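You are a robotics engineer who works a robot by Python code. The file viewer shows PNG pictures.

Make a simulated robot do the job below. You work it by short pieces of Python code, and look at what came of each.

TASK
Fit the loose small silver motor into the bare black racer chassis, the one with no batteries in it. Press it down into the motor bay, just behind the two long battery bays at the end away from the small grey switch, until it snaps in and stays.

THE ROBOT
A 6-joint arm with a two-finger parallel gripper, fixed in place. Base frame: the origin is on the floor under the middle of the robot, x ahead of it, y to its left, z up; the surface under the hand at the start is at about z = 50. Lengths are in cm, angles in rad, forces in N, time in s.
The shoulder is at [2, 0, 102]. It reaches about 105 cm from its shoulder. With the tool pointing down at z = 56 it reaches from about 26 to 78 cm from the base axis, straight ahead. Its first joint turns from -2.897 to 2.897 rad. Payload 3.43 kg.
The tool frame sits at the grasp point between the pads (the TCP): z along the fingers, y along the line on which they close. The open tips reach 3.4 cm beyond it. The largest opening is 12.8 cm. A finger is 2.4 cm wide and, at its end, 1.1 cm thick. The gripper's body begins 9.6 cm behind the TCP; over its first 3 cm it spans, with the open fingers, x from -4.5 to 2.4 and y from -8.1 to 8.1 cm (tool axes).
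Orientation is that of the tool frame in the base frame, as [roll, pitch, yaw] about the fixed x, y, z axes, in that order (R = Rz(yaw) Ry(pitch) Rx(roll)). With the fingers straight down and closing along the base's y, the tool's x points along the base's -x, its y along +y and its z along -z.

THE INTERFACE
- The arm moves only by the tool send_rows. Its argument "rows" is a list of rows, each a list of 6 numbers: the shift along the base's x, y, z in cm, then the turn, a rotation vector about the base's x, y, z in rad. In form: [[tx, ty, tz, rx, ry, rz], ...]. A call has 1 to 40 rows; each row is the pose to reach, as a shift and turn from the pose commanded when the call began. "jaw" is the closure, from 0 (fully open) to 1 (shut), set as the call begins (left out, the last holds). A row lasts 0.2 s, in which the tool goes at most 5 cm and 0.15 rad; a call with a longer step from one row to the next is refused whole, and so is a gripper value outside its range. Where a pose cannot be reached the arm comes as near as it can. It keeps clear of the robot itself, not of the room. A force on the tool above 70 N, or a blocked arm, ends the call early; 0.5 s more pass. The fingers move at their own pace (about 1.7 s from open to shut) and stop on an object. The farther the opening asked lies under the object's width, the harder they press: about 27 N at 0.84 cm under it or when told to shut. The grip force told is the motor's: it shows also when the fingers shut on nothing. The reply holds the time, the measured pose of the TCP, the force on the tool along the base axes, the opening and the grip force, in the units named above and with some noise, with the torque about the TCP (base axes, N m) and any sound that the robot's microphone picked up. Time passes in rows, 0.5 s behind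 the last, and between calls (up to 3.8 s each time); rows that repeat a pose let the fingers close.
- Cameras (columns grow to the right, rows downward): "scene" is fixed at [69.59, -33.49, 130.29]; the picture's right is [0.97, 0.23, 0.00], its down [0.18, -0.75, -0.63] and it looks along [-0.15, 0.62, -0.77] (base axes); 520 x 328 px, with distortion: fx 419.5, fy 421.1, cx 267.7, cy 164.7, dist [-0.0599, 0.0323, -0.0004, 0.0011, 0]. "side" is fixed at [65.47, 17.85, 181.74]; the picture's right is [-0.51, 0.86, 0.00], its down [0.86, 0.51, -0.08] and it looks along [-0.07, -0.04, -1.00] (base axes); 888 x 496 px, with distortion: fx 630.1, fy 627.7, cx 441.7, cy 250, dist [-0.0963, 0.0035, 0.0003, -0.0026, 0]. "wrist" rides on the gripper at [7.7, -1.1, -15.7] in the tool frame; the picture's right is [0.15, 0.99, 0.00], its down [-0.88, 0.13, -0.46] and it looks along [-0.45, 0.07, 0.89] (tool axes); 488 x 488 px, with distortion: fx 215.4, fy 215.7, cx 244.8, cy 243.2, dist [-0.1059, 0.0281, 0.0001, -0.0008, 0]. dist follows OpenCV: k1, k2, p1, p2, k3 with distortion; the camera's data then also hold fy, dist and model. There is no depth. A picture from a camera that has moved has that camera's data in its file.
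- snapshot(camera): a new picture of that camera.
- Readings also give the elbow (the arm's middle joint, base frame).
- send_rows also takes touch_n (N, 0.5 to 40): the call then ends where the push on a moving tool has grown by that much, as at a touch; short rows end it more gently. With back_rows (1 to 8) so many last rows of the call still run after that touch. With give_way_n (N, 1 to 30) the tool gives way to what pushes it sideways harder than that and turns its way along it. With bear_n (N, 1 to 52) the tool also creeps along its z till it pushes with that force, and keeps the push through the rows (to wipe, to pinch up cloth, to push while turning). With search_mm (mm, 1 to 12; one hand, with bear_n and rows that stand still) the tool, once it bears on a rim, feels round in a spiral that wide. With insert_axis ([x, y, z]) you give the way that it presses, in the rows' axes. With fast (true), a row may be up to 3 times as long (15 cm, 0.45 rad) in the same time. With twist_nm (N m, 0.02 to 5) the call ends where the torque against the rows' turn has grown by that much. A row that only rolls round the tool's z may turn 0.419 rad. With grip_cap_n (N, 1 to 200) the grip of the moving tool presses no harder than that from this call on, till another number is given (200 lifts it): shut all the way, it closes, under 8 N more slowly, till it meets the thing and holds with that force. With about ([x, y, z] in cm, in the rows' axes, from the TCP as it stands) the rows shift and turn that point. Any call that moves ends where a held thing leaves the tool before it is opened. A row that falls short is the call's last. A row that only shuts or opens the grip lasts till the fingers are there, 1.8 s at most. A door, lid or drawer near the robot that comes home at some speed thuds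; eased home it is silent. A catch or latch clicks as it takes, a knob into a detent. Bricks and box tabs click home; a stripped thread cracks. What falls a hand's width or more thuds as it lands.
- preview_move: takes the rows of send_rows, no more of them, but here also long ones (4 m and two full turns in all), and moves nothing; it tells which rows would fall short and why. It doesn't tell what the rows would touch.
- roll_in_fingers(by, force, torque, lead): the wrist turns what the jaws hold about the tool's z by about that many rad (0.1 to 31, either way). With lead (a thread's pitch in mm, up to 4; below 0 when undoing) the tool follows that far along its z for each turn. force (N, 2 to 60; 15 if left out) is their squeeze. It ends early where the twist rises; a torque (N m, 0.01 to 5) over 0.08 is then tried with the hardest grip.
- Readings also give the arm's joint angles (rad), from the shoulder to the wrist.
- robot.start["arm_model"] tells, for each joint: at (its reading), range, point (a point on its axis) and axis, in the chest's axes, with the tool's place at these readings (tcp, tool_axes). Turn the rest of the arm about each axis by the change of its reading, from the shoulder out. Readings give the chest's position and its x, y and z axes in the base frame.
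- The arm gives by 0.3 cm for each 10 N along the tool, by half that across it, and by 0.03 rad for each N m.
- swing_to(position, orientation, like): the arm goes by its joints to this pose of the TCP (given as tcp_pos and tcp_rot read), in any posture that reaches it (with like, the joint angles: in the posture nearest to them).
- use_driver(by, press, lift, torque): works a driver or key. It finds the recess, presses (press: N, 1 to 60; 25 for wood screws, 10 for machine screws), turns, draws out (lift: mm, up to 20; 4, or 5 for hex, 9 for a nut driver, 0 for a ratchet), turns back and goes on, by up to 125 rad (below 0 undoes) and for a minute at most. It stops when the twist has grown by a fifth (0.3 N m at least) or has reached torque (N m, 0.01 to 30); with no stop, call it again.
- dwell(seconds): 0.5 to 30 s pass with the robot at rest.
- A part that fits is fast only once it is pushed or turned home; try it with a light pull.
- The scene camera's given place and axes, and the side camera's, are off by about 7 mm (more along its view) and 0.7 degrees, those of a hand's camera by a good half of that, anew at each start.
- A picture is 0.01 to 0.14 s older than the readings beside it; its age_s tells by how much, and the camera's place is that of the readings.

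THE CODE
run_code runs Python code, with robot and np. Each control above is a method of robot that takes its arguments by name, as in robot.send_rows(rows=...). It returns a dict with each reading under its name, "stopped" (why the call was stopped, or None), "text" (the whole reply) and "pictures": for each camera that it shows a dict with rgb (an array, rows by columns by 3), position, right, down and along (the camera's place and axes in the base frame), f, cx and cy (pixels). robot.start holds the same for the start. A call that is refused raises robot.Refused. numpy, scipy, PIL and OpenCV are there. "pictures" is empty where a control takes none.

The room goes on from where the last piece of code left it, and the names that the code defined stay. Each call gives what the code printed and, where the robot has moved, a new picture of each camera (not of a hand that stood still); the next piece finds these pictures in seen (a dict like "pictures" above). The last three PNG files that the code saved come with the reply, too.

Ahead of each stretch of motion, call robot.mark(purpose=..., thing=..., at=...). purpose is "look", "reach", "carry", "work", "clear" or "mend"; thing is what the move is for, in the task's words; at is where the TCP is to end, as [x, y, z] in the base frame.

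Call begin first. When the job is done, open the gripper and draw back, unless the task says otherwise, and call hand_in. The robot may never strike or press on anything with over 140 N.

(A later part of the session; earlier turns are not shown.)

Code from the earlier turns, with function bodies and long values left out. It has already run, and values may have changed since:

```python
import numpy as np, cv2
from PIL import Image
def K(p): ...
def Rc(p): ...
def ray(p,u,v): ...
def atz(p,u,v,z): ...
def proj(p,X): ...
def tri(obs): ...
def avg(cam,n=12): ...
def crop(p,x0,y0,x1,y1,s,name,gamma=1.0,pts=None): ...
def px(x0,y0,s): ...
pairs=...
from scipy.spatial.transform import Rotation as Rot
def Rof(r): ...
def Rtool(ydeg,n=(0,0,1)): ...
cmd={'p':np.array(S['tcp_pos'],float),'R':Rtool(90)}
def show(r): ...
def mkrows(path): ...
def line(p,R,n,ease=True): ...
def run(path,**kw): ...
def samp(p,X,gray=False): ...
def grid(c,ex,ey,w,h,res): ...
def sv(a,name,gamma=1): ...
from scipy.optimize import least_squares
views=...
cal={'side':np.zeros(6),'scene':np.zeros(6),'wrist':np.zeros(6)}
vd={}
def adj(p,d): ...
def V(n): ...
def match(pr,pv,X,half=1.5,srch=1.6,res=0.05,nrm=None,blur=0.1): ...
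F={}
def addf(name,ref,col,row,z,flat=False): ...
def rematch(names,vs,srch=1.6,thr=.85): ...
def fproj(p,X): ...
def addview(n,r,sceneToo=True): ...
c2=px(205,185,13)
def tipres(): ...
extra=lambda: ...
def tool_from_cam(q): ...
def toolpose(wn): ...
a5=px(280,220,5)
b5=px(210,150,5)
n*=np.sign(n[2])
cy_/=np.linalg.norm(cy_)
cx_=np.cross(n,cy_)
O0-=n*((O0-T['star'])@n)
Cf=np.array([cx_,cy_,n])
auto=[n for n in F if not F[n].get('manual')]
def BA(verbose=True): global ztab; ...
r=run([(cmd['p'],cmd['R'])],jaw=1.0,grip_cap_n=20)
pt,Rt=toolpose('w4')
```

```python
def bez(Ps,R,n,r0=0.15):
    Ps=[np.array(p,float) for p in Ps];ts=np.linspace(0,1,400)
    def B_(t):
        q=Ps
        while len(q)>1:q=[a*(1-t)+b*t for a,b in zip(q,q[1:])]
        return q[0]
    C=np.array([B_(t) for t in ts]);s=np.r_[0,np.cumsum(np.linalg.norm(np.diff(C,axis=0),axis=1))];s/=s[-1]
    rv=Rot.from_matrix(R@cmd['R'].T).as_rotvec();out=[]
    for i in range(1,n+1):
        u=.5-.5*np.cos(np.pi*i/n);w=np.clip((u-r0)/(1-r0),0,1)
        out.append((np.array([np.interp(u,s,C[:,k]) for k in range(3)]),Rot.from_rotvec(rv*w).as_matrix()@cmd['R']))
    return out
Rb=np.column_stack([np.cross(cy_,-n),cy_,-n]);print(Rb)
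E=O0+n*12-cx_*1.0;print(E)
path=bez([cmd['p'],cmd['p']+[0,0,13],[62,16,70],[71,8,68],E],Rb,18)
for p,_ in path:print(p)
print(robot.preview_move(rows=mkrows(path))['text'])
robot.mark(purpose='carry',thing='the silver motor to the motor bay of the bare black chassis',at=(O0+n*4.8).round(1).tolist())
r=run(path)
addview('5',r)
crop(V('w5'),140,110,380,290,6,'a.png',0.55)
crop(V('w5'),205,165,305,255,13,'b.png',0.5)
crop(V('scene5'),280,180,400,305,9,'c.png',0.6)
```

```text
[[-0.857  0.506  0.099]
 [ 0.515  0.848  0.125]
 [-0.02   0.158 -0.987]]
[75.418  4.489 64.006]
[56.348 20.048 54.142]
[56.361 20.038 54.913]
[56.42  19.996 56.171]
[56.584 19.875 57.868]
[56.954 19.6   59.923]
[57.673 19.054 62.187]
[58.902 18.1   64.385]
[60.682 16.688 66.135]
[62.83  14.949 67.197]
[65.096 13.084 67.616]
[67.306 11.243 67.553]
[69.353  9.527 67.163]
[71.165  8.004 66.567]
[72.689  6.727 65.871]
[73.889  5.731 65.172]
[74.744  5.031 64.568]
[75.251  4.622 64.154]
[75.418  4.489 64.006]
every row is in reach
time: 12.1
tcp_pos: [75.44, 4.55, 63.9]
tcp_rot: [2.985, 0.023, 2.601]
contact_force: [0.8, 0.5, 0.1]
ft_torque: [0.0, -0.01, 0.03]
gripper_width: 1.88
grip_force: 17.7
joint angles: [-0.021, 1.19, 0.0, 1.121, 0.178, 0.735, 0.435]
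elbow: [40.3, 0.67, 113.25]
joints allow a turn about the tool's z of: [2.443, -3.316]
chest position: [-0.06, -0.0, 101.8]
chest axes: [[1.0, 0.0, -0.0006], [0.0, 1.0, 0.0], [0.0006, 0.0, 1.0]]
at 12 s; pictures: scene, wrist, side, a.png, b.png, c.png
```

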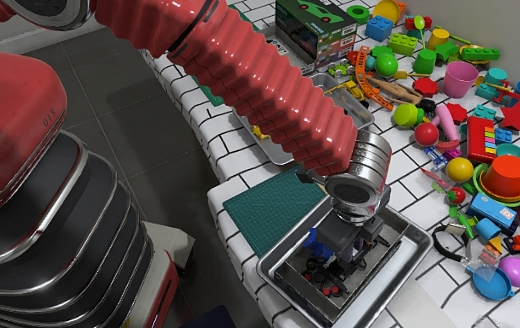

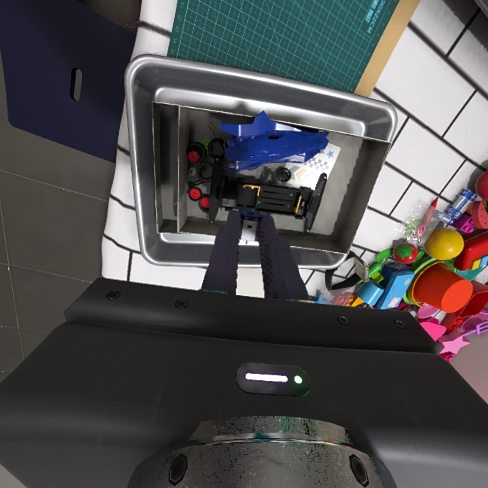

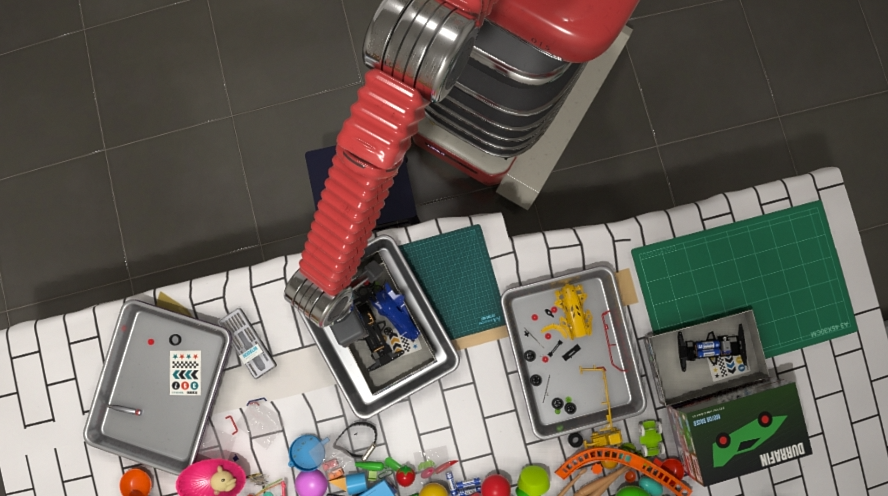

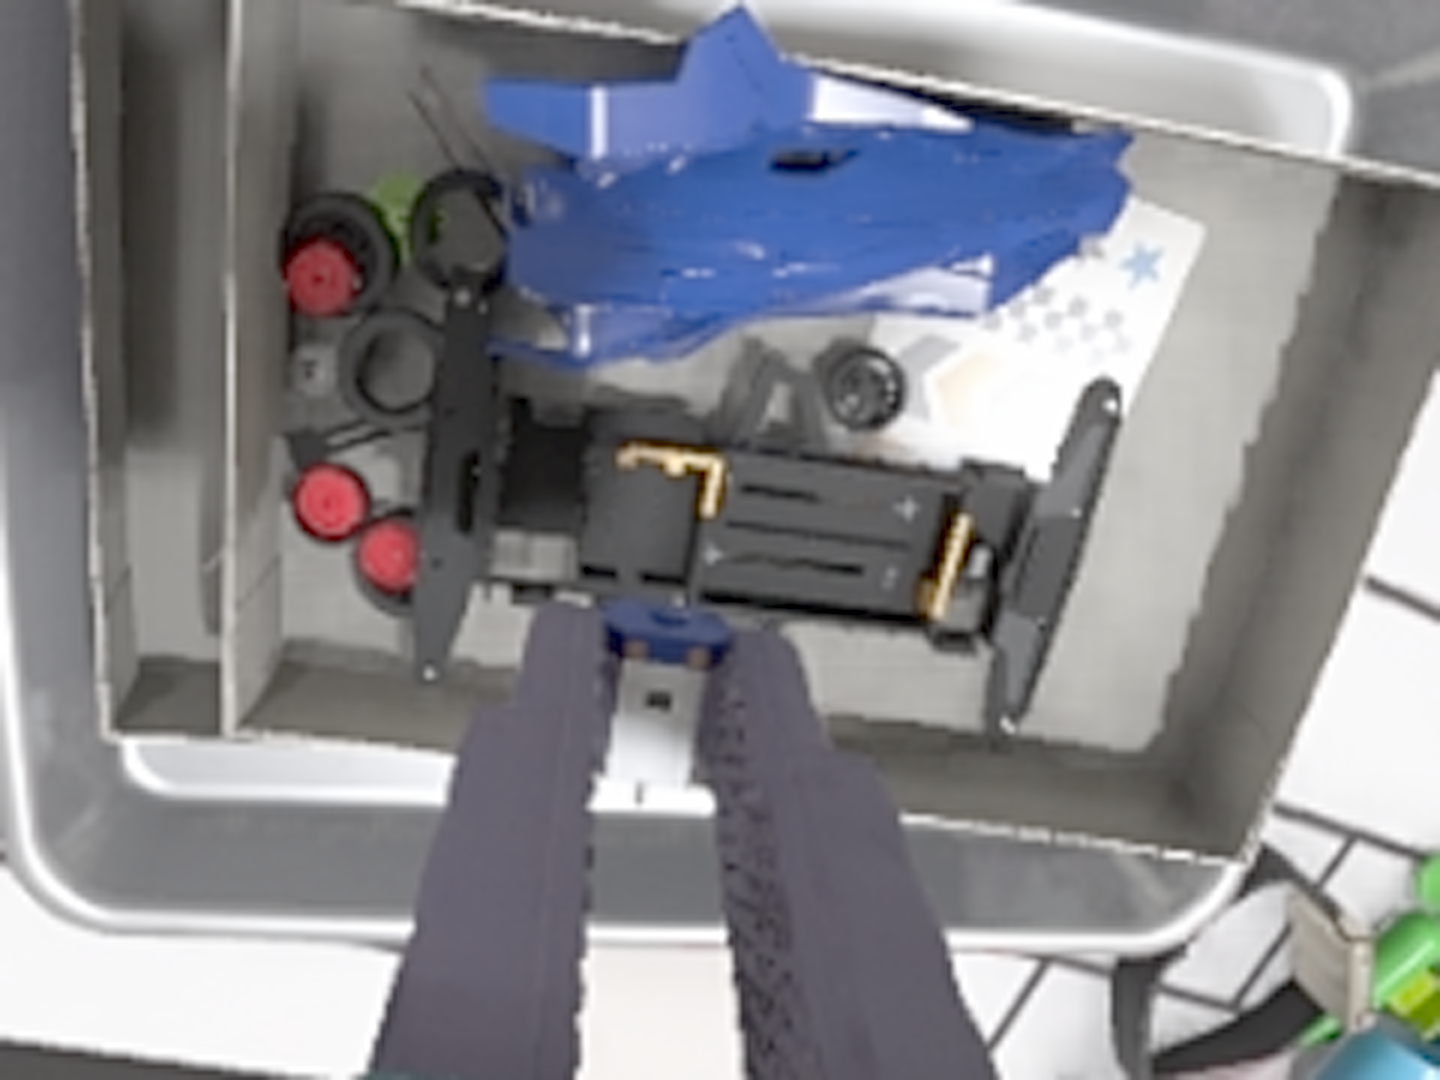

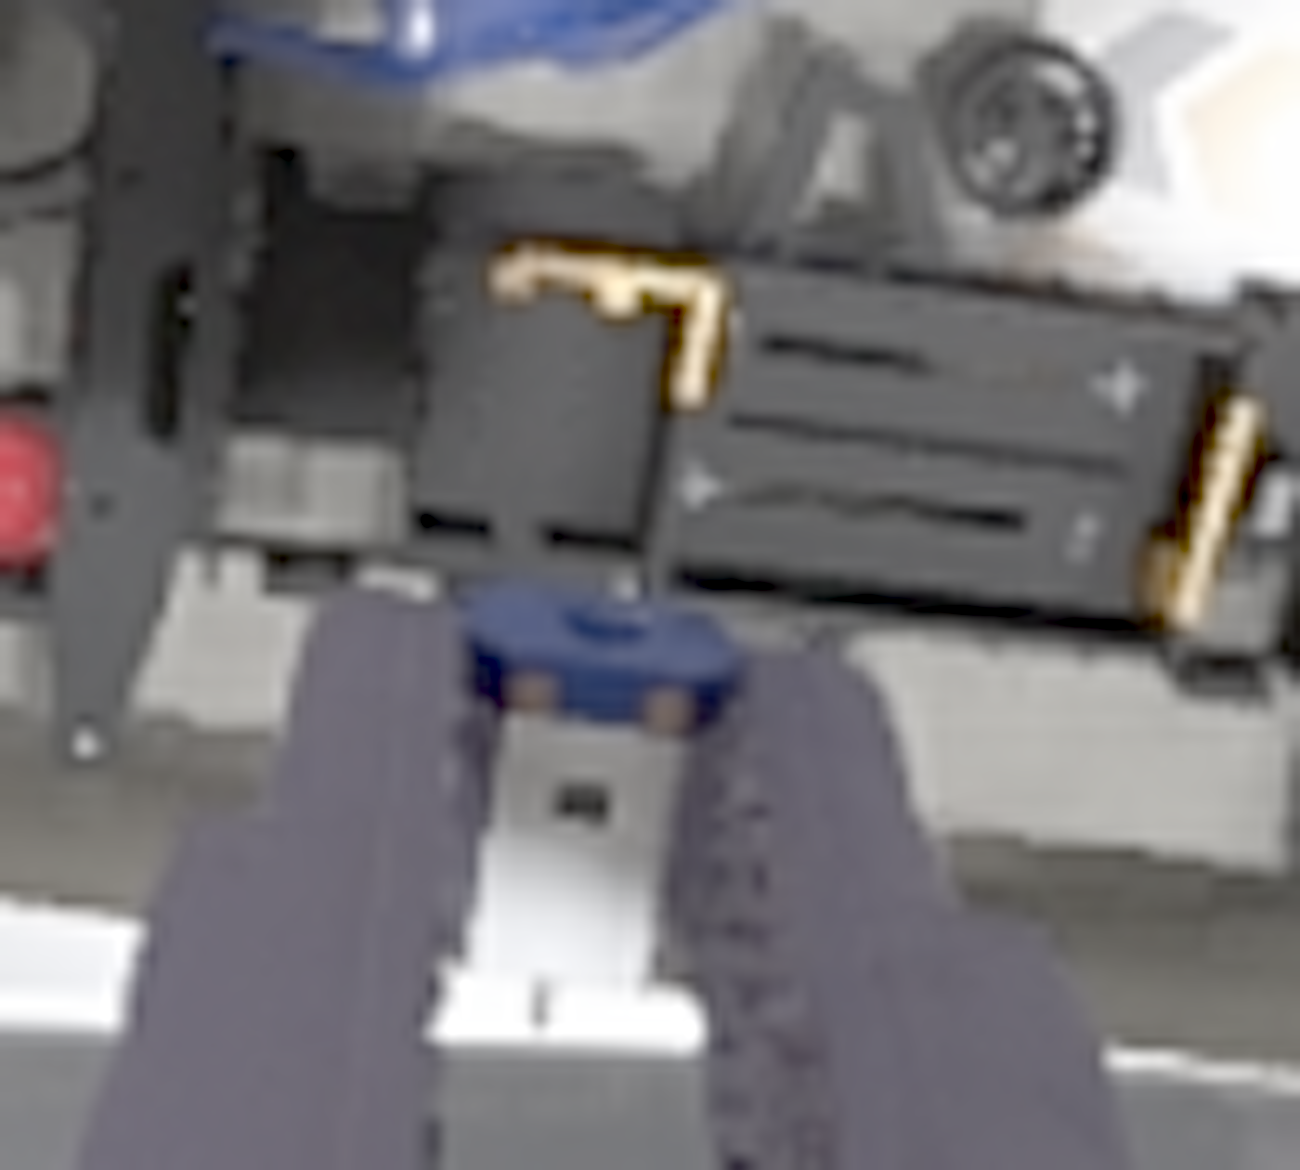

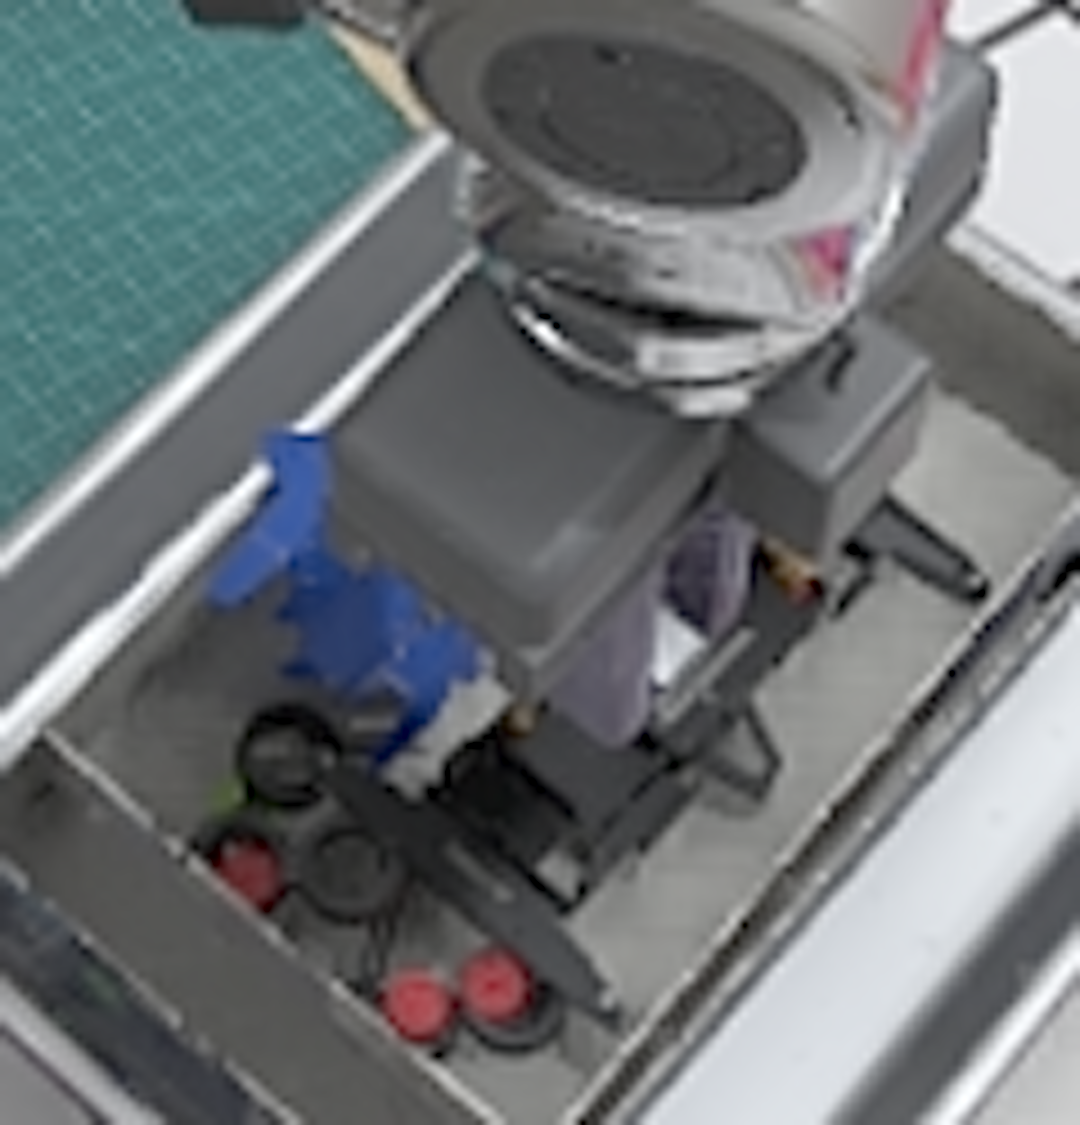

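```python
w6=px(140,110,6);w13=px(205,165,13);a10=px(325,270,10);b11=px(295,210,11)
def man(nm,**obs):
    F[nm]=dict(X=tri([(V(v),*uv) for v,uv in obs.items()])[0],flat=False,manual=True,obs=obs)
rematch(auto,['w5'],srch=.6,thr=.8)
for nm,k,q in[('rL','rearL screw',w13(86,745)),('rR','rearR screw',w6(463,296)),('fL','frontL',w6(1008,720)),('star','star',w6(1141,264)),('red1','red1',w6(320,277)),('red2','red2',w6(329,503)),('red3','red3',w6(391,555)),('wheel','wheel',w6(865,388))]:
    man(nm,side=pairs[k][0],scene=pairs[k][1],w5=q)
man('plus1',side=a10(562,732),scene=b11(708,363),w5=w13(1120,385))
man('plus2',side=a10(403,590),w5=w13(697,486))
man('fR',side=a10(772,824),w5=w6(1106,400))
man('cuEnd',side=a10(433,438),scene=b11(468,555),w5=w13(513,272))
man('cuCor',side=a10(487,522),scene=b11(535,472),w5=w13(712,282))
man('cuTip',side=a10(438,541),scene=b11(575,515),w5=w13(690,397))
man('fcu1',side=a10(588,762),scene=b11(730,292),w5=w13(1243,405))
man('fcu2',side=a10(492,812),scene=b11(830,372),w5=w13(1183,618))
man('box3',side=a5(212,378),scene=b5(650,795),w5=w6(226,738))
man('box2',side=a5(467,874),scene=b5(997,368),w5=w6(1250,860))
BA()
for k in F:
    if F[k].get('manual') and k!='hole':print(k,F[k]['X'],Cf@(F[k]['X']-O0))
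pt,Rt=toolpose('w5');print(pt,Cf@(pt-O0),Cf@Rt,Cf@(V('w5')['position']-O0))
def ortho(vs,h,name,w=6,hh=6,res=0.012,c=(0,0),gain=2.5,lines=()):
    ims=[]
    for v in vs:
        G=grid(O0+Cf[2]*h+Cf[0]*c[0]+Cf[1]*c[1],Cf[1],-Cf[0],w,hh,res);im=(255*np.clip(samp(V(v),G)*gain/255,0,1)**.7).astype(np.uint8).copy()
        tp=lambda x,y:(int(round((y-c[1]+w/2)/res)),int(round((-(x-c[0])+hh/2)/res)))
        for x in range(-8,9):
            for y in range(-12,13): cv2.circle(im,tp(x,y),3 if x==y==0 else 1,(0,255,0),-1)
        for p_,q_ in lines: cv2.line(im,tp(*p_),tp(*q_),(255,0,255),1)
        ims.append(im)
    im=np.hstack(ims)
    if name: Image.fromarray(im).save(name)
    return im
Image.fromarray(np.vstack([ortho(['side','scene','w5'],h,None) for h in(.3,1.5)])).save('a.png')
```

```text
side 43 rms 0.16 [('box2', [-0.6, -0.0])]
scene 36 rms 0.15 []
w0 20 rms 0.13 []
w1 19 rms 0.08 []
w2 13 rms 0.09 []
w3 13 rms 0.14 [('t12', [-0.0, -0.7])]
w4 12 rms 0.92 [('t5', [-4.5, -0.3])]
w5 25 rms 0.13 [('cuCor', [0.6, 0.1])]
side [ 0.352 -0.24   0.263  0.007 -0.     0.   ] [0.336 0.361 0.252 0.003 0.003 0.002]
scene [-0.048 -0.12  -0.621 -0.007 -0.006 -0.002] [0.171 0.194 0.189 0.002 0.002 0.002]
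wrist [-0.343  0.146 -0.264 -0.002 -0.005  0.003] [0.041 0.04  0.075 0.002 0.002 0.002]
table 49.92977242666623 0.08508648484700047
{'w0': [-0.015, 0.056, -0.001, -0.0, 0.0, -0.001], 'w1': [-0.021, 0.043, 0.018, -0.001, -0.002, 0.0], 'w2': [0.116, 0.006, 0.027, 0.0, 0.0, 0.0], 'w3': [-0.03, 0.033, -0.036, 0.001, -0.0, -0.0], 'w4': [0.078, 0.004, 0.031, -0.0, 0.001, -0.001], 'w5': [0.079, 0.023, 0.005, 0.0, 0.001, 0.001]}
rL [76.845  0.38  53.155] [-4.12  -4.482  1.663]
rR [70.03   4.477 53.413] [ 3.826 -4.411  2.075]
fL [83.705 11.99  53.664] [-4.035  8.914  0.033]
star [74.92  17.509 53.326] [ 6.343  9.101 -0.128]
red1 [68.76  2.05 51.93] [ 3.695 -7.346  1.041]
red2 [72.927 -0.02  51.728] [-0.939 -7.027  0.69 ]
red3 [74.467  0.675 52.036] [-1.907 -5.611  0.755]
wheel [75.116 11.271 52.968] [2.972 3.853 0.282]
plus1 [77.898 11.323 53.179] [0.609 5.337 0.209]
plus2 [77.137  7.024 52.904] [-0.945  1.261  0.553]
fR [77.24  15.954 53.708] [3.546 9.016 0.216]
cuEnd [74.078  6.106 53.795] [ 1.186 -0.922  1.849]
cuCor [74.951  7.855 53.975] [1.335 1.031 1.721]
cuTip [75.82   7.202 54.029] [0.253 0.925 1.771]
fcu1 [78.02  12.116 54.505] [0.886 6.281 1.407]
fcu2 [79.939 10.96  54.391] [-1.352  6.252  1.251]
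box3 [75.77  -3.845 54.386] [-5.397 -8.413  3.515]
box2 [86.858 15.324 57.923] [-5.107 14.01   3.509]
[75.339  4.512 63.906] [-0.919 -0.037 11.907] [[ 1.    -0.    -0.002]
 [ 0.     1.    -0.001]
 [-0.002 -0.001 -1.   ]] [ 6.79  -1.495 27.877]
at 12 s; pictures: a.png
```

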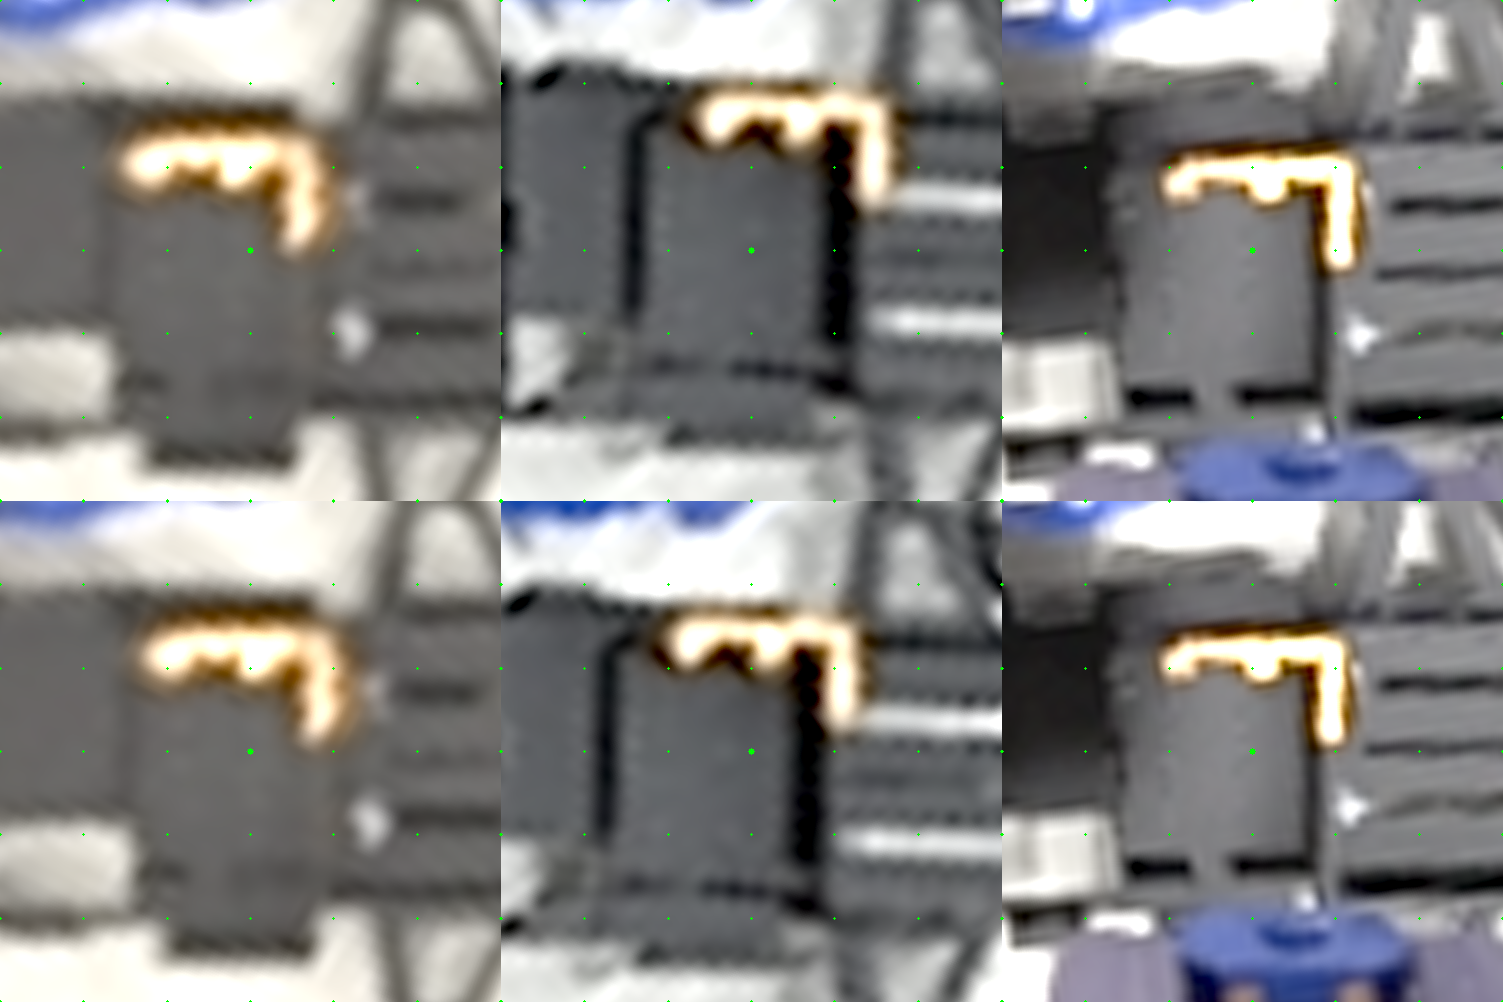

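```python
F['t5']['obs'].pop('w4',None);BA(False)
Image.fromarray(np.vstack([ortho([v],0.6,None,w=17,hh=10,res=.02,c=(0,2),gain=2.0) for v in['side','scene','w5']])).save('a.png')
crop(V('w5'),130,80,410,280,5,'b.png',0.7)
crop(V('scene'),250,30,300,80,20,'c.png',.5)
aa=px(660,310,10);ww=px(405,148,14)
for nm,u,v in[('rL',aa(805,160),ww(997,105)),('fL',aa(201,234),ww(130,600)),('fR',aa(238,597),ww(170,940)),('hole',aa(675,377),ww(797,497)),('pinion',aa(648,283),ww(750,372)),('ystar',aa(555,600),ww(575,795)),('bstar',aa(572,657),ww(592,857)),('0',aa(815,578),ww(932,652))]:
    print(nm,*tri([(V('side'),*u),(V('w0'),*v)]))
```

```text
rL [36.691 74.737 50.681] [0.01, 0.01]
fL [45.33  63.04  53.014] [0.28, 0.28]
fR [50.905 68.542 50.419] [0.01, 0.01]
hole [42.341 74.011 51.726] [0.01, 0.01]
pinion [40.792 72.811 51.084] [0.0, 0.0]
ystar [47.468 74.704 50.159] [0.01, 0.01]
bstar [48.359 75.584 50.211] [0.02, 0.02]
0 [44.237 79.431 50.263] [0.01, 0.01]
at 12 s; pictures: a.png, b.png, c.png
```

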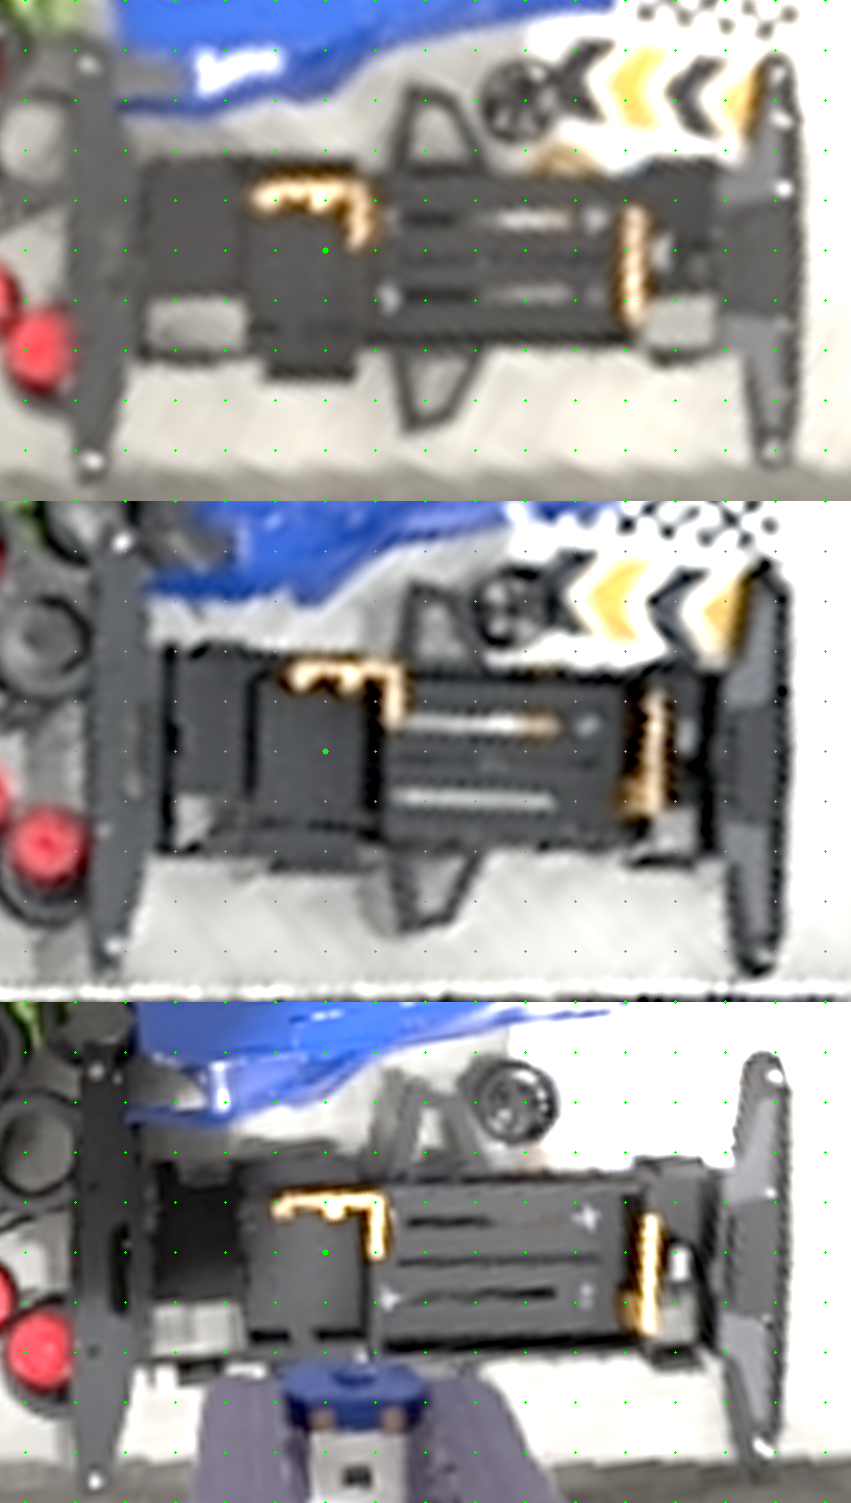

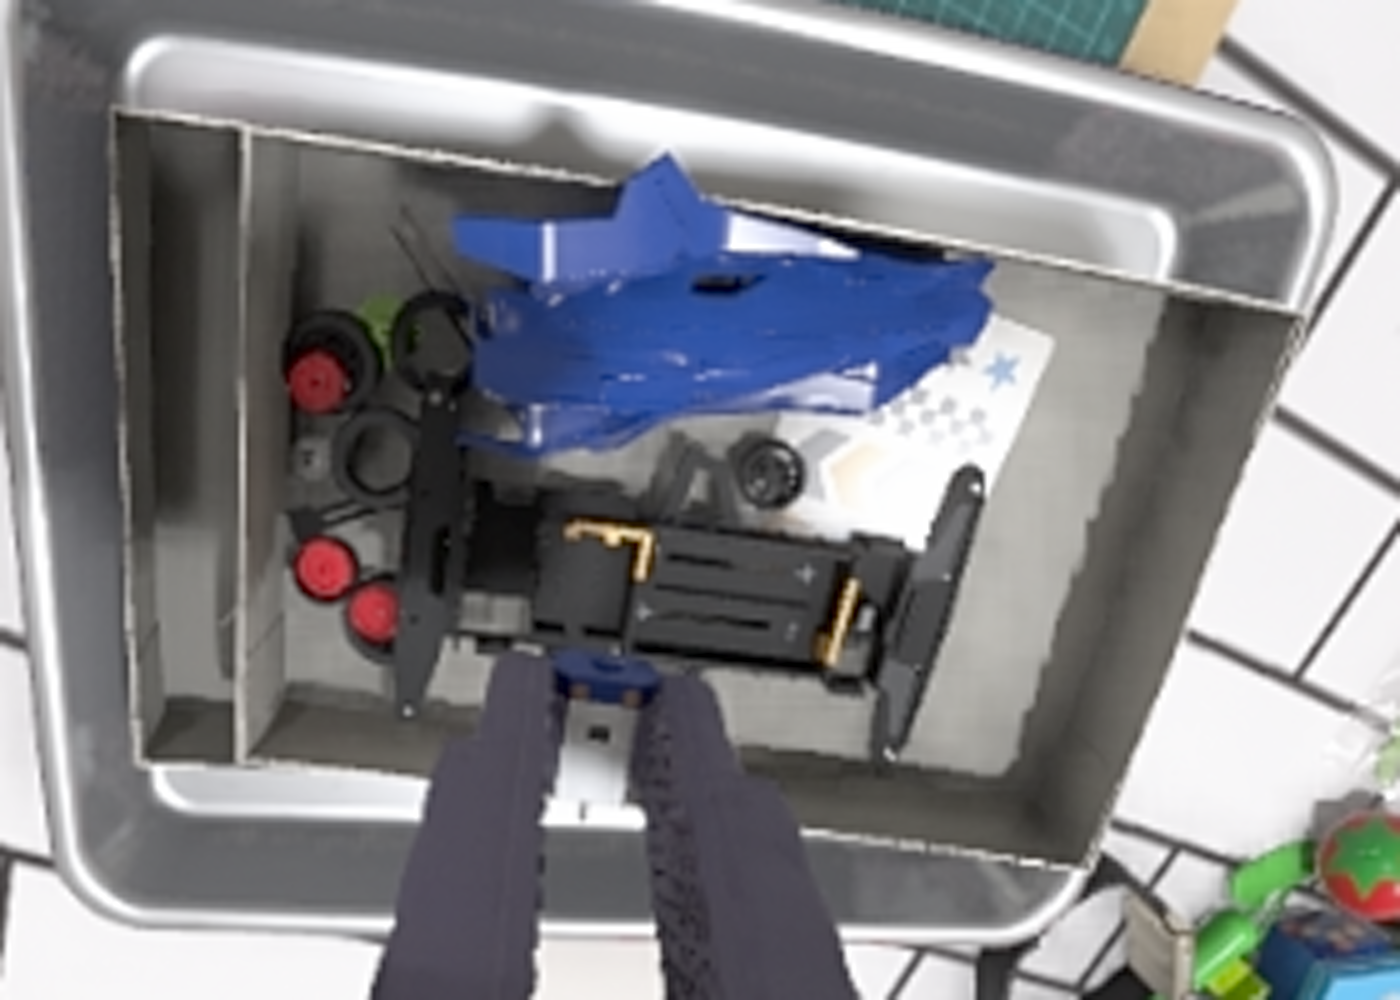

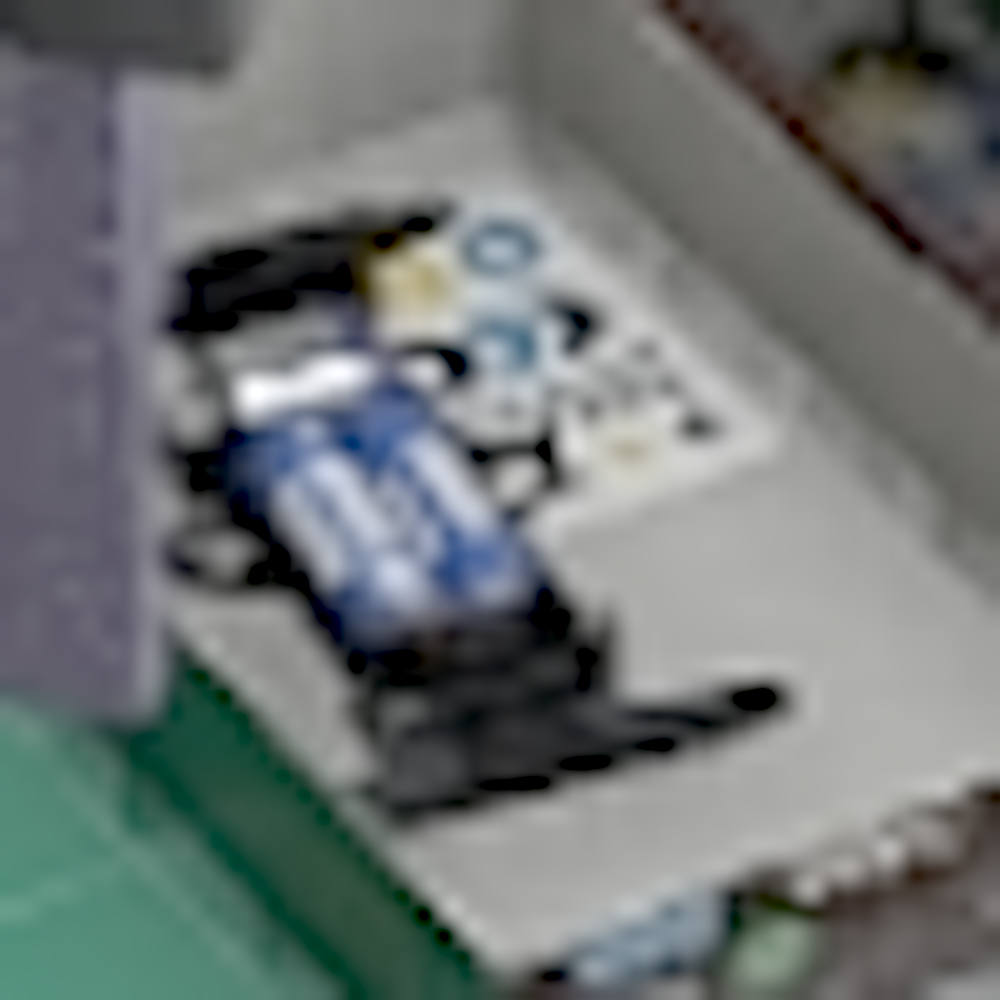

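```python
def blob(v,uv,rad=2.2,sign=1,it=4):
    im=views[v]['p']['rgb'].mean(2)*sign;u,w=uv
    for _ in range(it):
        ys,xs=np.mgrid[int(round(w))-4:int(round(w))+5,int(round(u))-4:int(round(u))+5];d=np.hypot(xs-u,ys-w);P_=im[ys,xs]
        bg=np.median(P_[(d>rad)&(d<rad+1.5)]);W=np.clip(P_-bg,0,None)*np.clip(rad+.5-d,0,1)
        u,w=(W*xs).sum()/W.sum(),(W*ys).sum()/W.sum()
    return (u,w)
for k in('plus1','plus2','rL','rR','fL','fR'):
    ob={v:blob(v,uv,1.5 if v!='w5' or k[0]!='p' else 2.3) for v,uv in F[k]['obs'].items()}
    X,e=tri([(V(v),*uv) for v,uv in ob.items()]);print(k,Cf@(X-O0),e,{v:(np.array(ob[v])-F[k]['obs'][v]).round(2) for v in ob})
# sweep height for local patches along the chassis
def sweep(x,y,w,hh,vs,hs=np.arange(-.6,2.6,.05)):
    out=[]
    for h in hs:
        G=grid(O0+Cf.T@[x,y,h],Cf[1],-Cf[0],w,hh,.04);I=[np.sqrt(np.clip(cv2.GaussianBlur(samp(V(v),G),(0,0),2.2 if v[0]=='w' else 1),0,None)) for v in vs]
        I=[(i-i.mean((0,1))).ravel() for i in I];I=[i/np.linalg.norm(i) for i in I]
        out.append(np.mean([I[i]@I[j] for i in range(len(I)) for j in range(i)]))
    k=np.argmax(out);return round(hs[k],2),round(float(out[k]),2)
for nm,x,y,w,hh in[('cu',.9,0,2.8,1.6),('fcu',-.1,6.3,1,2.6),('guardR',2.5,2.2,2,1.6),('guardL',-2.9,2.2,2,1.6),('fbumpL',-3,8.8,1.6,3),('fbumpR',2.6,8.8,1.6,3),('rbumpL',-3.7,-4.5,1.2,1.8),('hole',-1.3,-2.5,2.4,1.4)]:
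    print(nm,[sweep(x,y,w,hh,vs) for vs in(['side','scene'],['side','w5'],['scene','w5'],['side','scene','w5'])])
Cf0,O00=Cf.copy(),O0.copy()
def reframe(pitch,roll,yaw,org):
    global Cf,O0
    O0=O0+Cf.T@np.array(org,float);Cf=(Cf.T@Rot.from_rotvec(np.radians([pitch,-roll,yaw])).as_matrix()).T;print(Cf,O0)
reframe(-5.3,2.2,0,[-.15,-.42,1.2])
for k in F:
    if F[k].get('manual') and k!='hole':print(k,Cf@(F[k]['X']-O0))
Image.fromarray(np.vstack([ortho(['side','scene','w5'],h,None) for h in(-.6,0,.55)])).save('a.png')
for v in['side','scene','w5']:print(v,Cf@(V(v)['position']-O0))
```

```text
plus1 [0.6   5.348 0.24 ] [0.01, 0.03, 0.02] {'side': array([ 0.11, -0.  ]), 'scene': array([ 0.05, -0.02]), 'w5': array([0.03, 0.13])}
plus2 [-0.948  1.268  0.524] [0.01, 0.01] {'side': array([0.02, 0.04]), 'w5': array([ 0.05, -0.07])}
rL [-4.074 -4.379  1.856] [0.04, 0.1, 0.08] {'side': array([0.12, 0.03]), 'scene': array([ 0.95, -1.  ]), 'w5': array([ 0.01, -0.11])}
rR [ 3.806 -4.42   2.052] [0.01, 0.02, 0.02] {'side': array([-0.15,  0.15]), 'scene': array([0.16, 0.1 ]), 'w5': array([-0.11,  0.16])}
fL [-4.048  8.991  0.539] [0.08, 0.27, 0.2] {'side': array([ 0.01, -0.04]), 'scene': array([ 1.62, -1.98]), 'w5': array([-0.03,  0.89])}
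fR [ 3.506  9.455 -0.526] [0.12, 0.12] {'side': array([2.1 , 1.98]), 'w5': array([0.88, 0.88])}
cu [(np.float64(1.95), 0.77), (np.float64(2.0), 0.87), (np.float64(2.0), 0.73), (np.float64(1.95), 0.79)]
fcu [(np.float64(1.35), 0.7), (np.float64(1.3), 0.83), (np.float64(1.05), 0.86), (np.float64(1.3), 0.79)]
guardR [(np.float64(0.7), 0.61), (np.float64(-0.2), 0.64), (np.float64(0.5), 0.27), (np.float64(0.55), 0.42)]
guardL [(np.float64(0.5), 0.94), (np.float64(-0.25), 0.49), (np.float64(2.55), 0.33), (np.float64(0.4), 0.53)]
fbumpL [(np.float64(0.0), 0.85), (np.float64(-0.05), 0.83), (np.float64(0.2), 0.81), (np.float64(-0.05), 0.82)]
fbumpR [(np.float64(0.15), 0.86), (np.float64(0.25), 0.86), (np.float64(0.95), 0.84), (np.float64(0.2), 0.84)]
rbumpL [(np.float64(1.3), 0.65), (np.float64(0.3), 0.71), (np.float64(0.8), 0.46), (np.float64(1.15), 0.55)]
hole [(np.float64(1.35), 0.31), (np.float64(1.0), 0.82), (np.float64(1.15), 0.39), (np.float64(1.1), 0.51)]
[[-0.859  0.511  0.018]
 [ 0.511  0.857  0.066]
 [-0.018 -0.066  0.998]] [75.541  5.926 53.261]
rL [-3.957 -4.093  0.237]
rR [ 3.999 -4.047  0.349]
fL [-3.912  9.396 -0.15 ]
star [ 6.453  9.615 -0.691]
red1 [ 3.823 -6.874 -0.947]
red2 [-0.82  -6.532 -1.088]
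red3 [-1.783 -5.13  -0.855]
wheel [ 3.091  4.346 -0.639]
plus1 [ 0.729  5.826 -0.483]
plus2 [-0.818  1.734 -0.459]
fR [ 3.672  9.494 -0.249]
cuEnd [ 1.358 -0.557  0.547]
cuCor [1.505 1.4   0.595]
cuTip [0.426 1.288 0.676]
fcu1 [1.054 6.656 0.785]
fcu2 [-1.188  6.638  0.713]
box3 [-5.169 -8.182  1.765]
box2 [-4.841 14.147  3.821]
side [ 17.499  13.52  127.326]
scene [-13.797 -31.924  80.144]
w5 [ 7.957 -3.522 26.177]
at 12 s; pictures: a.png
```

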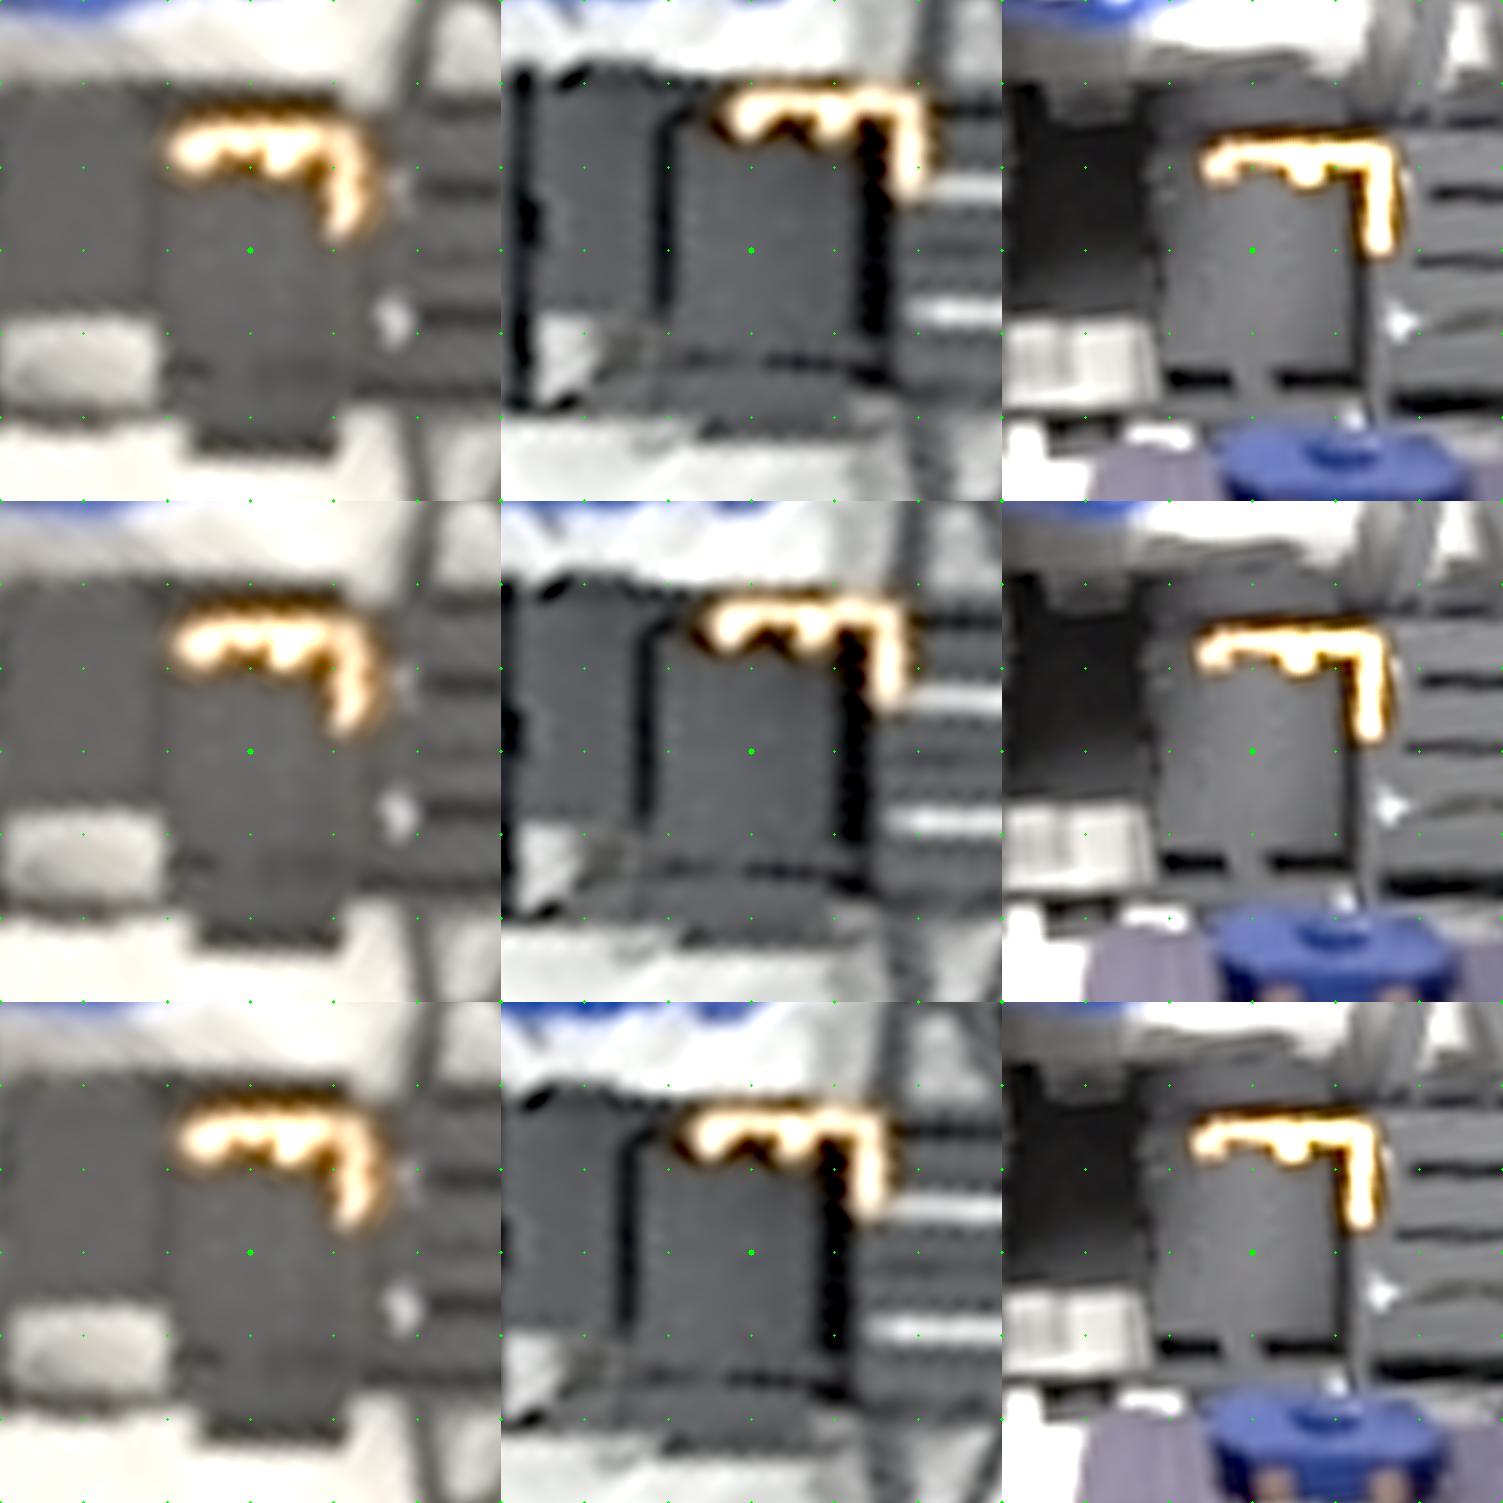

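```python
def intool(wn,uv,z):
    pt,Rt=toolpose(wn);o,d=ray(V(wn),*uv);o=Rt.T@(o-pt);d=Rt.T@d;return o+d*(z-o[2])/d[2]
pt,Rt=toolpose('w4');zt=(Rt.T@(F['hole']['X']-pt))[2];print(zt)
for nm,q,z in[('hole',(583,542),zt),('endL',(467,713),zt),('endR',(648,738),zt),('canL',(505,453),zt),('canR',(688,472),zt),('tabL',(532,432),zt),('tabR',(666,447),zt),('shaft tip',(541,778),zt+.75),('bottom',(605,326),zt+1.5)]:print(nm,intool('w4',c2(*q),z))
def Rch(): return np.column_stack([-np.cross(Cf[1],Cf[2]),Cf[1],-Cf[2]])
print(np.linalg.det(Cf),Rch(),cmd['R'])
for w,c_ in(('w5',cmd['p']),):print(toolpose(w)[0]-c_)
```

```text
2.4284119114735674
hole [ 0.11  -0.012  2.428]
endL [-1.349 -0.648  2.428]
endR [-1.361  0.698  2.428]
canL [ 0.698 -0.654  2.428]
canR [0.742 0.638 2.428]
tabL [ 0.88  -0.49   2.428]
tabR [0.905 0.454 2.428]
shaft tip [-2.188  0.026  3.178]
bottom [1.23  0.007 3.928]
-0.9999999999999991 [[-0.859  0.511  0.018]
 [ 0.511  0.857  0.066]
 [ 0.018  0.066 -0.998]] [[-0.857  0.506  0.099]
 [ 0.515  0.848  0.125]
 [-0.02   0.158 -0.987]]
[-0.079  0.023 -0.099]
at 12 s; pictures: none, as the robot has not moved
```

```python
def W(x,y,h): return O0+Cf.T@np.array([x,y,h],float)
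robot.mark(purpose='carry',thing='the silver motor into the motor bay',at=W(0,0,4.05).round(2).tolist())
off=np.array([-.08,.04,0.0])
r=run(bez([cmd['p'],W(0,0,8.5)-off,W(.02,.03,5.5)-off],Rch(),7,r0=0))
addview('6',r)
def track(vn,ref,names,srch=.5,thr=.8,half=.7):
    for k in names:
        f=F[k];f['obs'].pop(vn,None)
        if ref not in f['obs']:continue
        o,d=ray(V(ref),*f['obs'][ref]);X=o+d*((f['X']-o)@d)
        uv,s=match(V(ref),V(vn),X,half=half,srch=srch,res=.025,nrm=(Cf[1],-Cf[0]),blur=.05)
        if s>thr:f['obs'][vn]=uv
chs=['rL','rR','fL','fR','plus1','plus2','cuEnd','cuCor','cuTip','fcu1','fcu2'];oth=['star','red1','red2','red3','wheel']
rematch(auto,['w6'],srch=.5,thr=.85);track('w6','w5',chs+oth);BA()
pt,Rt=toolpose('w6');print(Cf@(pt-O0),Cf@Rt,pt-cmd['p'])
for k in chs+oth:print(k,Cf@(F[k]['X']-O0),list(F[k]['obs']))
crop(V('w6'),140,120,380,300,6,'a.png',0.55)
crop(V('w6'),205,175,305,255,13,'b.png',0.5)
ortho(['w5','w6'],.62,'c.png',res=.008)
```

```text
time: 13.9
tcp_pos: [75.58, 5.68, 58.87]
tcp_rot: [3.077, -0.016, 2.603]
contact_force: [-0.3, -0.5, 0.4]
ft_torque: [0.02, 0.0, 0.03]
gripper_width: 1.88
grip_force: 17.9
joint angles: [-0.054, 1.349, 0.0, 0.918, 0.084, 0.85, 0.538]
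elbow: [41.72, 1.81, 106.61]
joints allow a turn about the tool's z of: [2.443, -3.491]
chest position: [-0.06, -0.0, 101.8]
chest axes: [[1.0, 0.0, -0.0006], [0.0, 1.0, 0.0], [0.0006, 0.0, 1.0]]
side 43 rms 0.17 []
scene 36 rms 0.16 []
w0 20 rms 0.13 []
w1 19 rms 0.07 []
w2 13 rms 0.09 []
w3 13 rms 0.14 [('t12', [-0.0, -0.7])]
w4 11 rms 0.14 []
w5 25 rms 0.13 [('cuCor', [0.6, 0.2])]
w6 12 rms 0.08 []
side [ 0.385 -0.28   0.244  0.006 -0.001 -0.001] [0.331 0.357 0.227 0.003 0.003 0.002]
scene [-0.001 -0.154 -0.631 -0.007 -0.007 -0.004] [0.16  0.187 0.169 0.002 0.002 0.002]
wrist [-0.356  0.145 -0.258 -0.002 -0.004  0.002] [0.04  0.039 0.073 0.002 0.002 0.002]
table 49.920073274794625 0.08367345977247775
{'w0': [-0.018, 0.053, -0.007, -0.0, 0.0, -0.0], 'w1': [-0.016, 0.046, 0.019, -0.001, -0.002, 0.001], 'w2': [0.123, 0.008, 0.028, 0.0, 0.0, 0.0], 'w3': [-0.02, 0.04, -0.033, 0.001, -0.0, -0.0], 'w4': [0.081, -0.003, 0.029, -0.001, 0.001, -0.001], 'w5': [0.116, 0.024, 0.009, 0.0, 0.001, 0.001], 'w6': [0.05, -0.027, 0.024, 0.001, 0.0, -0.001]}
[-0.063  0.021  5.636] [[ 1.    -0.002 -0.002]
 [ 0.002  1.    -0.001]
 [-0.002 -0.001 -1.   ]] [-0.016 -0.019  0.134]
rL [-3.971 -4.048  0.231] ['side', 'scene', 'w5']
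rR [ 3.986 -4.012  0.344] ['side', 'scene', 'w5']
fL [-3.892  9.465 -0.124] ['side', 'scene', 'w5', 'w6']
fR [ 3.686  9.538 -0.258] ['side', 'w5', 'w6']
plus1 [ 0.727  5.862 -0.492] ['side', 'scene', 'w5', 'w6']
plus2 [-0.826  1.776 -0.472] ['side', 'w5']
cuEnd [ 1.351 -0.517  0.54 ] ['side', 'scene', 'w5']
cuCor [1.499 1.439 0.588] ['side', 'scene', 'w5']
cuTip [0.42  1.328 0.671] ['side', 'scene', 'w5']
fcu1 [1.045 6.687 0.755] ['side', 'scene', 'w5', 'w6']
fcu2 [-1.187  6.701  0.687] ['side', 'scene', 'w5', 'w6']
star [ 6.454  9.649 -0.705] ['side', 'scene', 'w5', 'w6']
red1 [ 3.804 -6.833 -0.971] ['side', 'scene', 'w5', 'w6']
red2 [-0.827 -6.502 -1.097] ['side', 'scene', 'w5', 'w6']
red3 [-1.809 -5.085 -0.822] ['side', 'scene', 'w5', 'w6']
wheel [ 3.095  4.395 -0.665] ['side', 'scene', 'w5', 'w6']
at 14 s; pictures: scene, wrist, side, a.png, b.png, c.png
```

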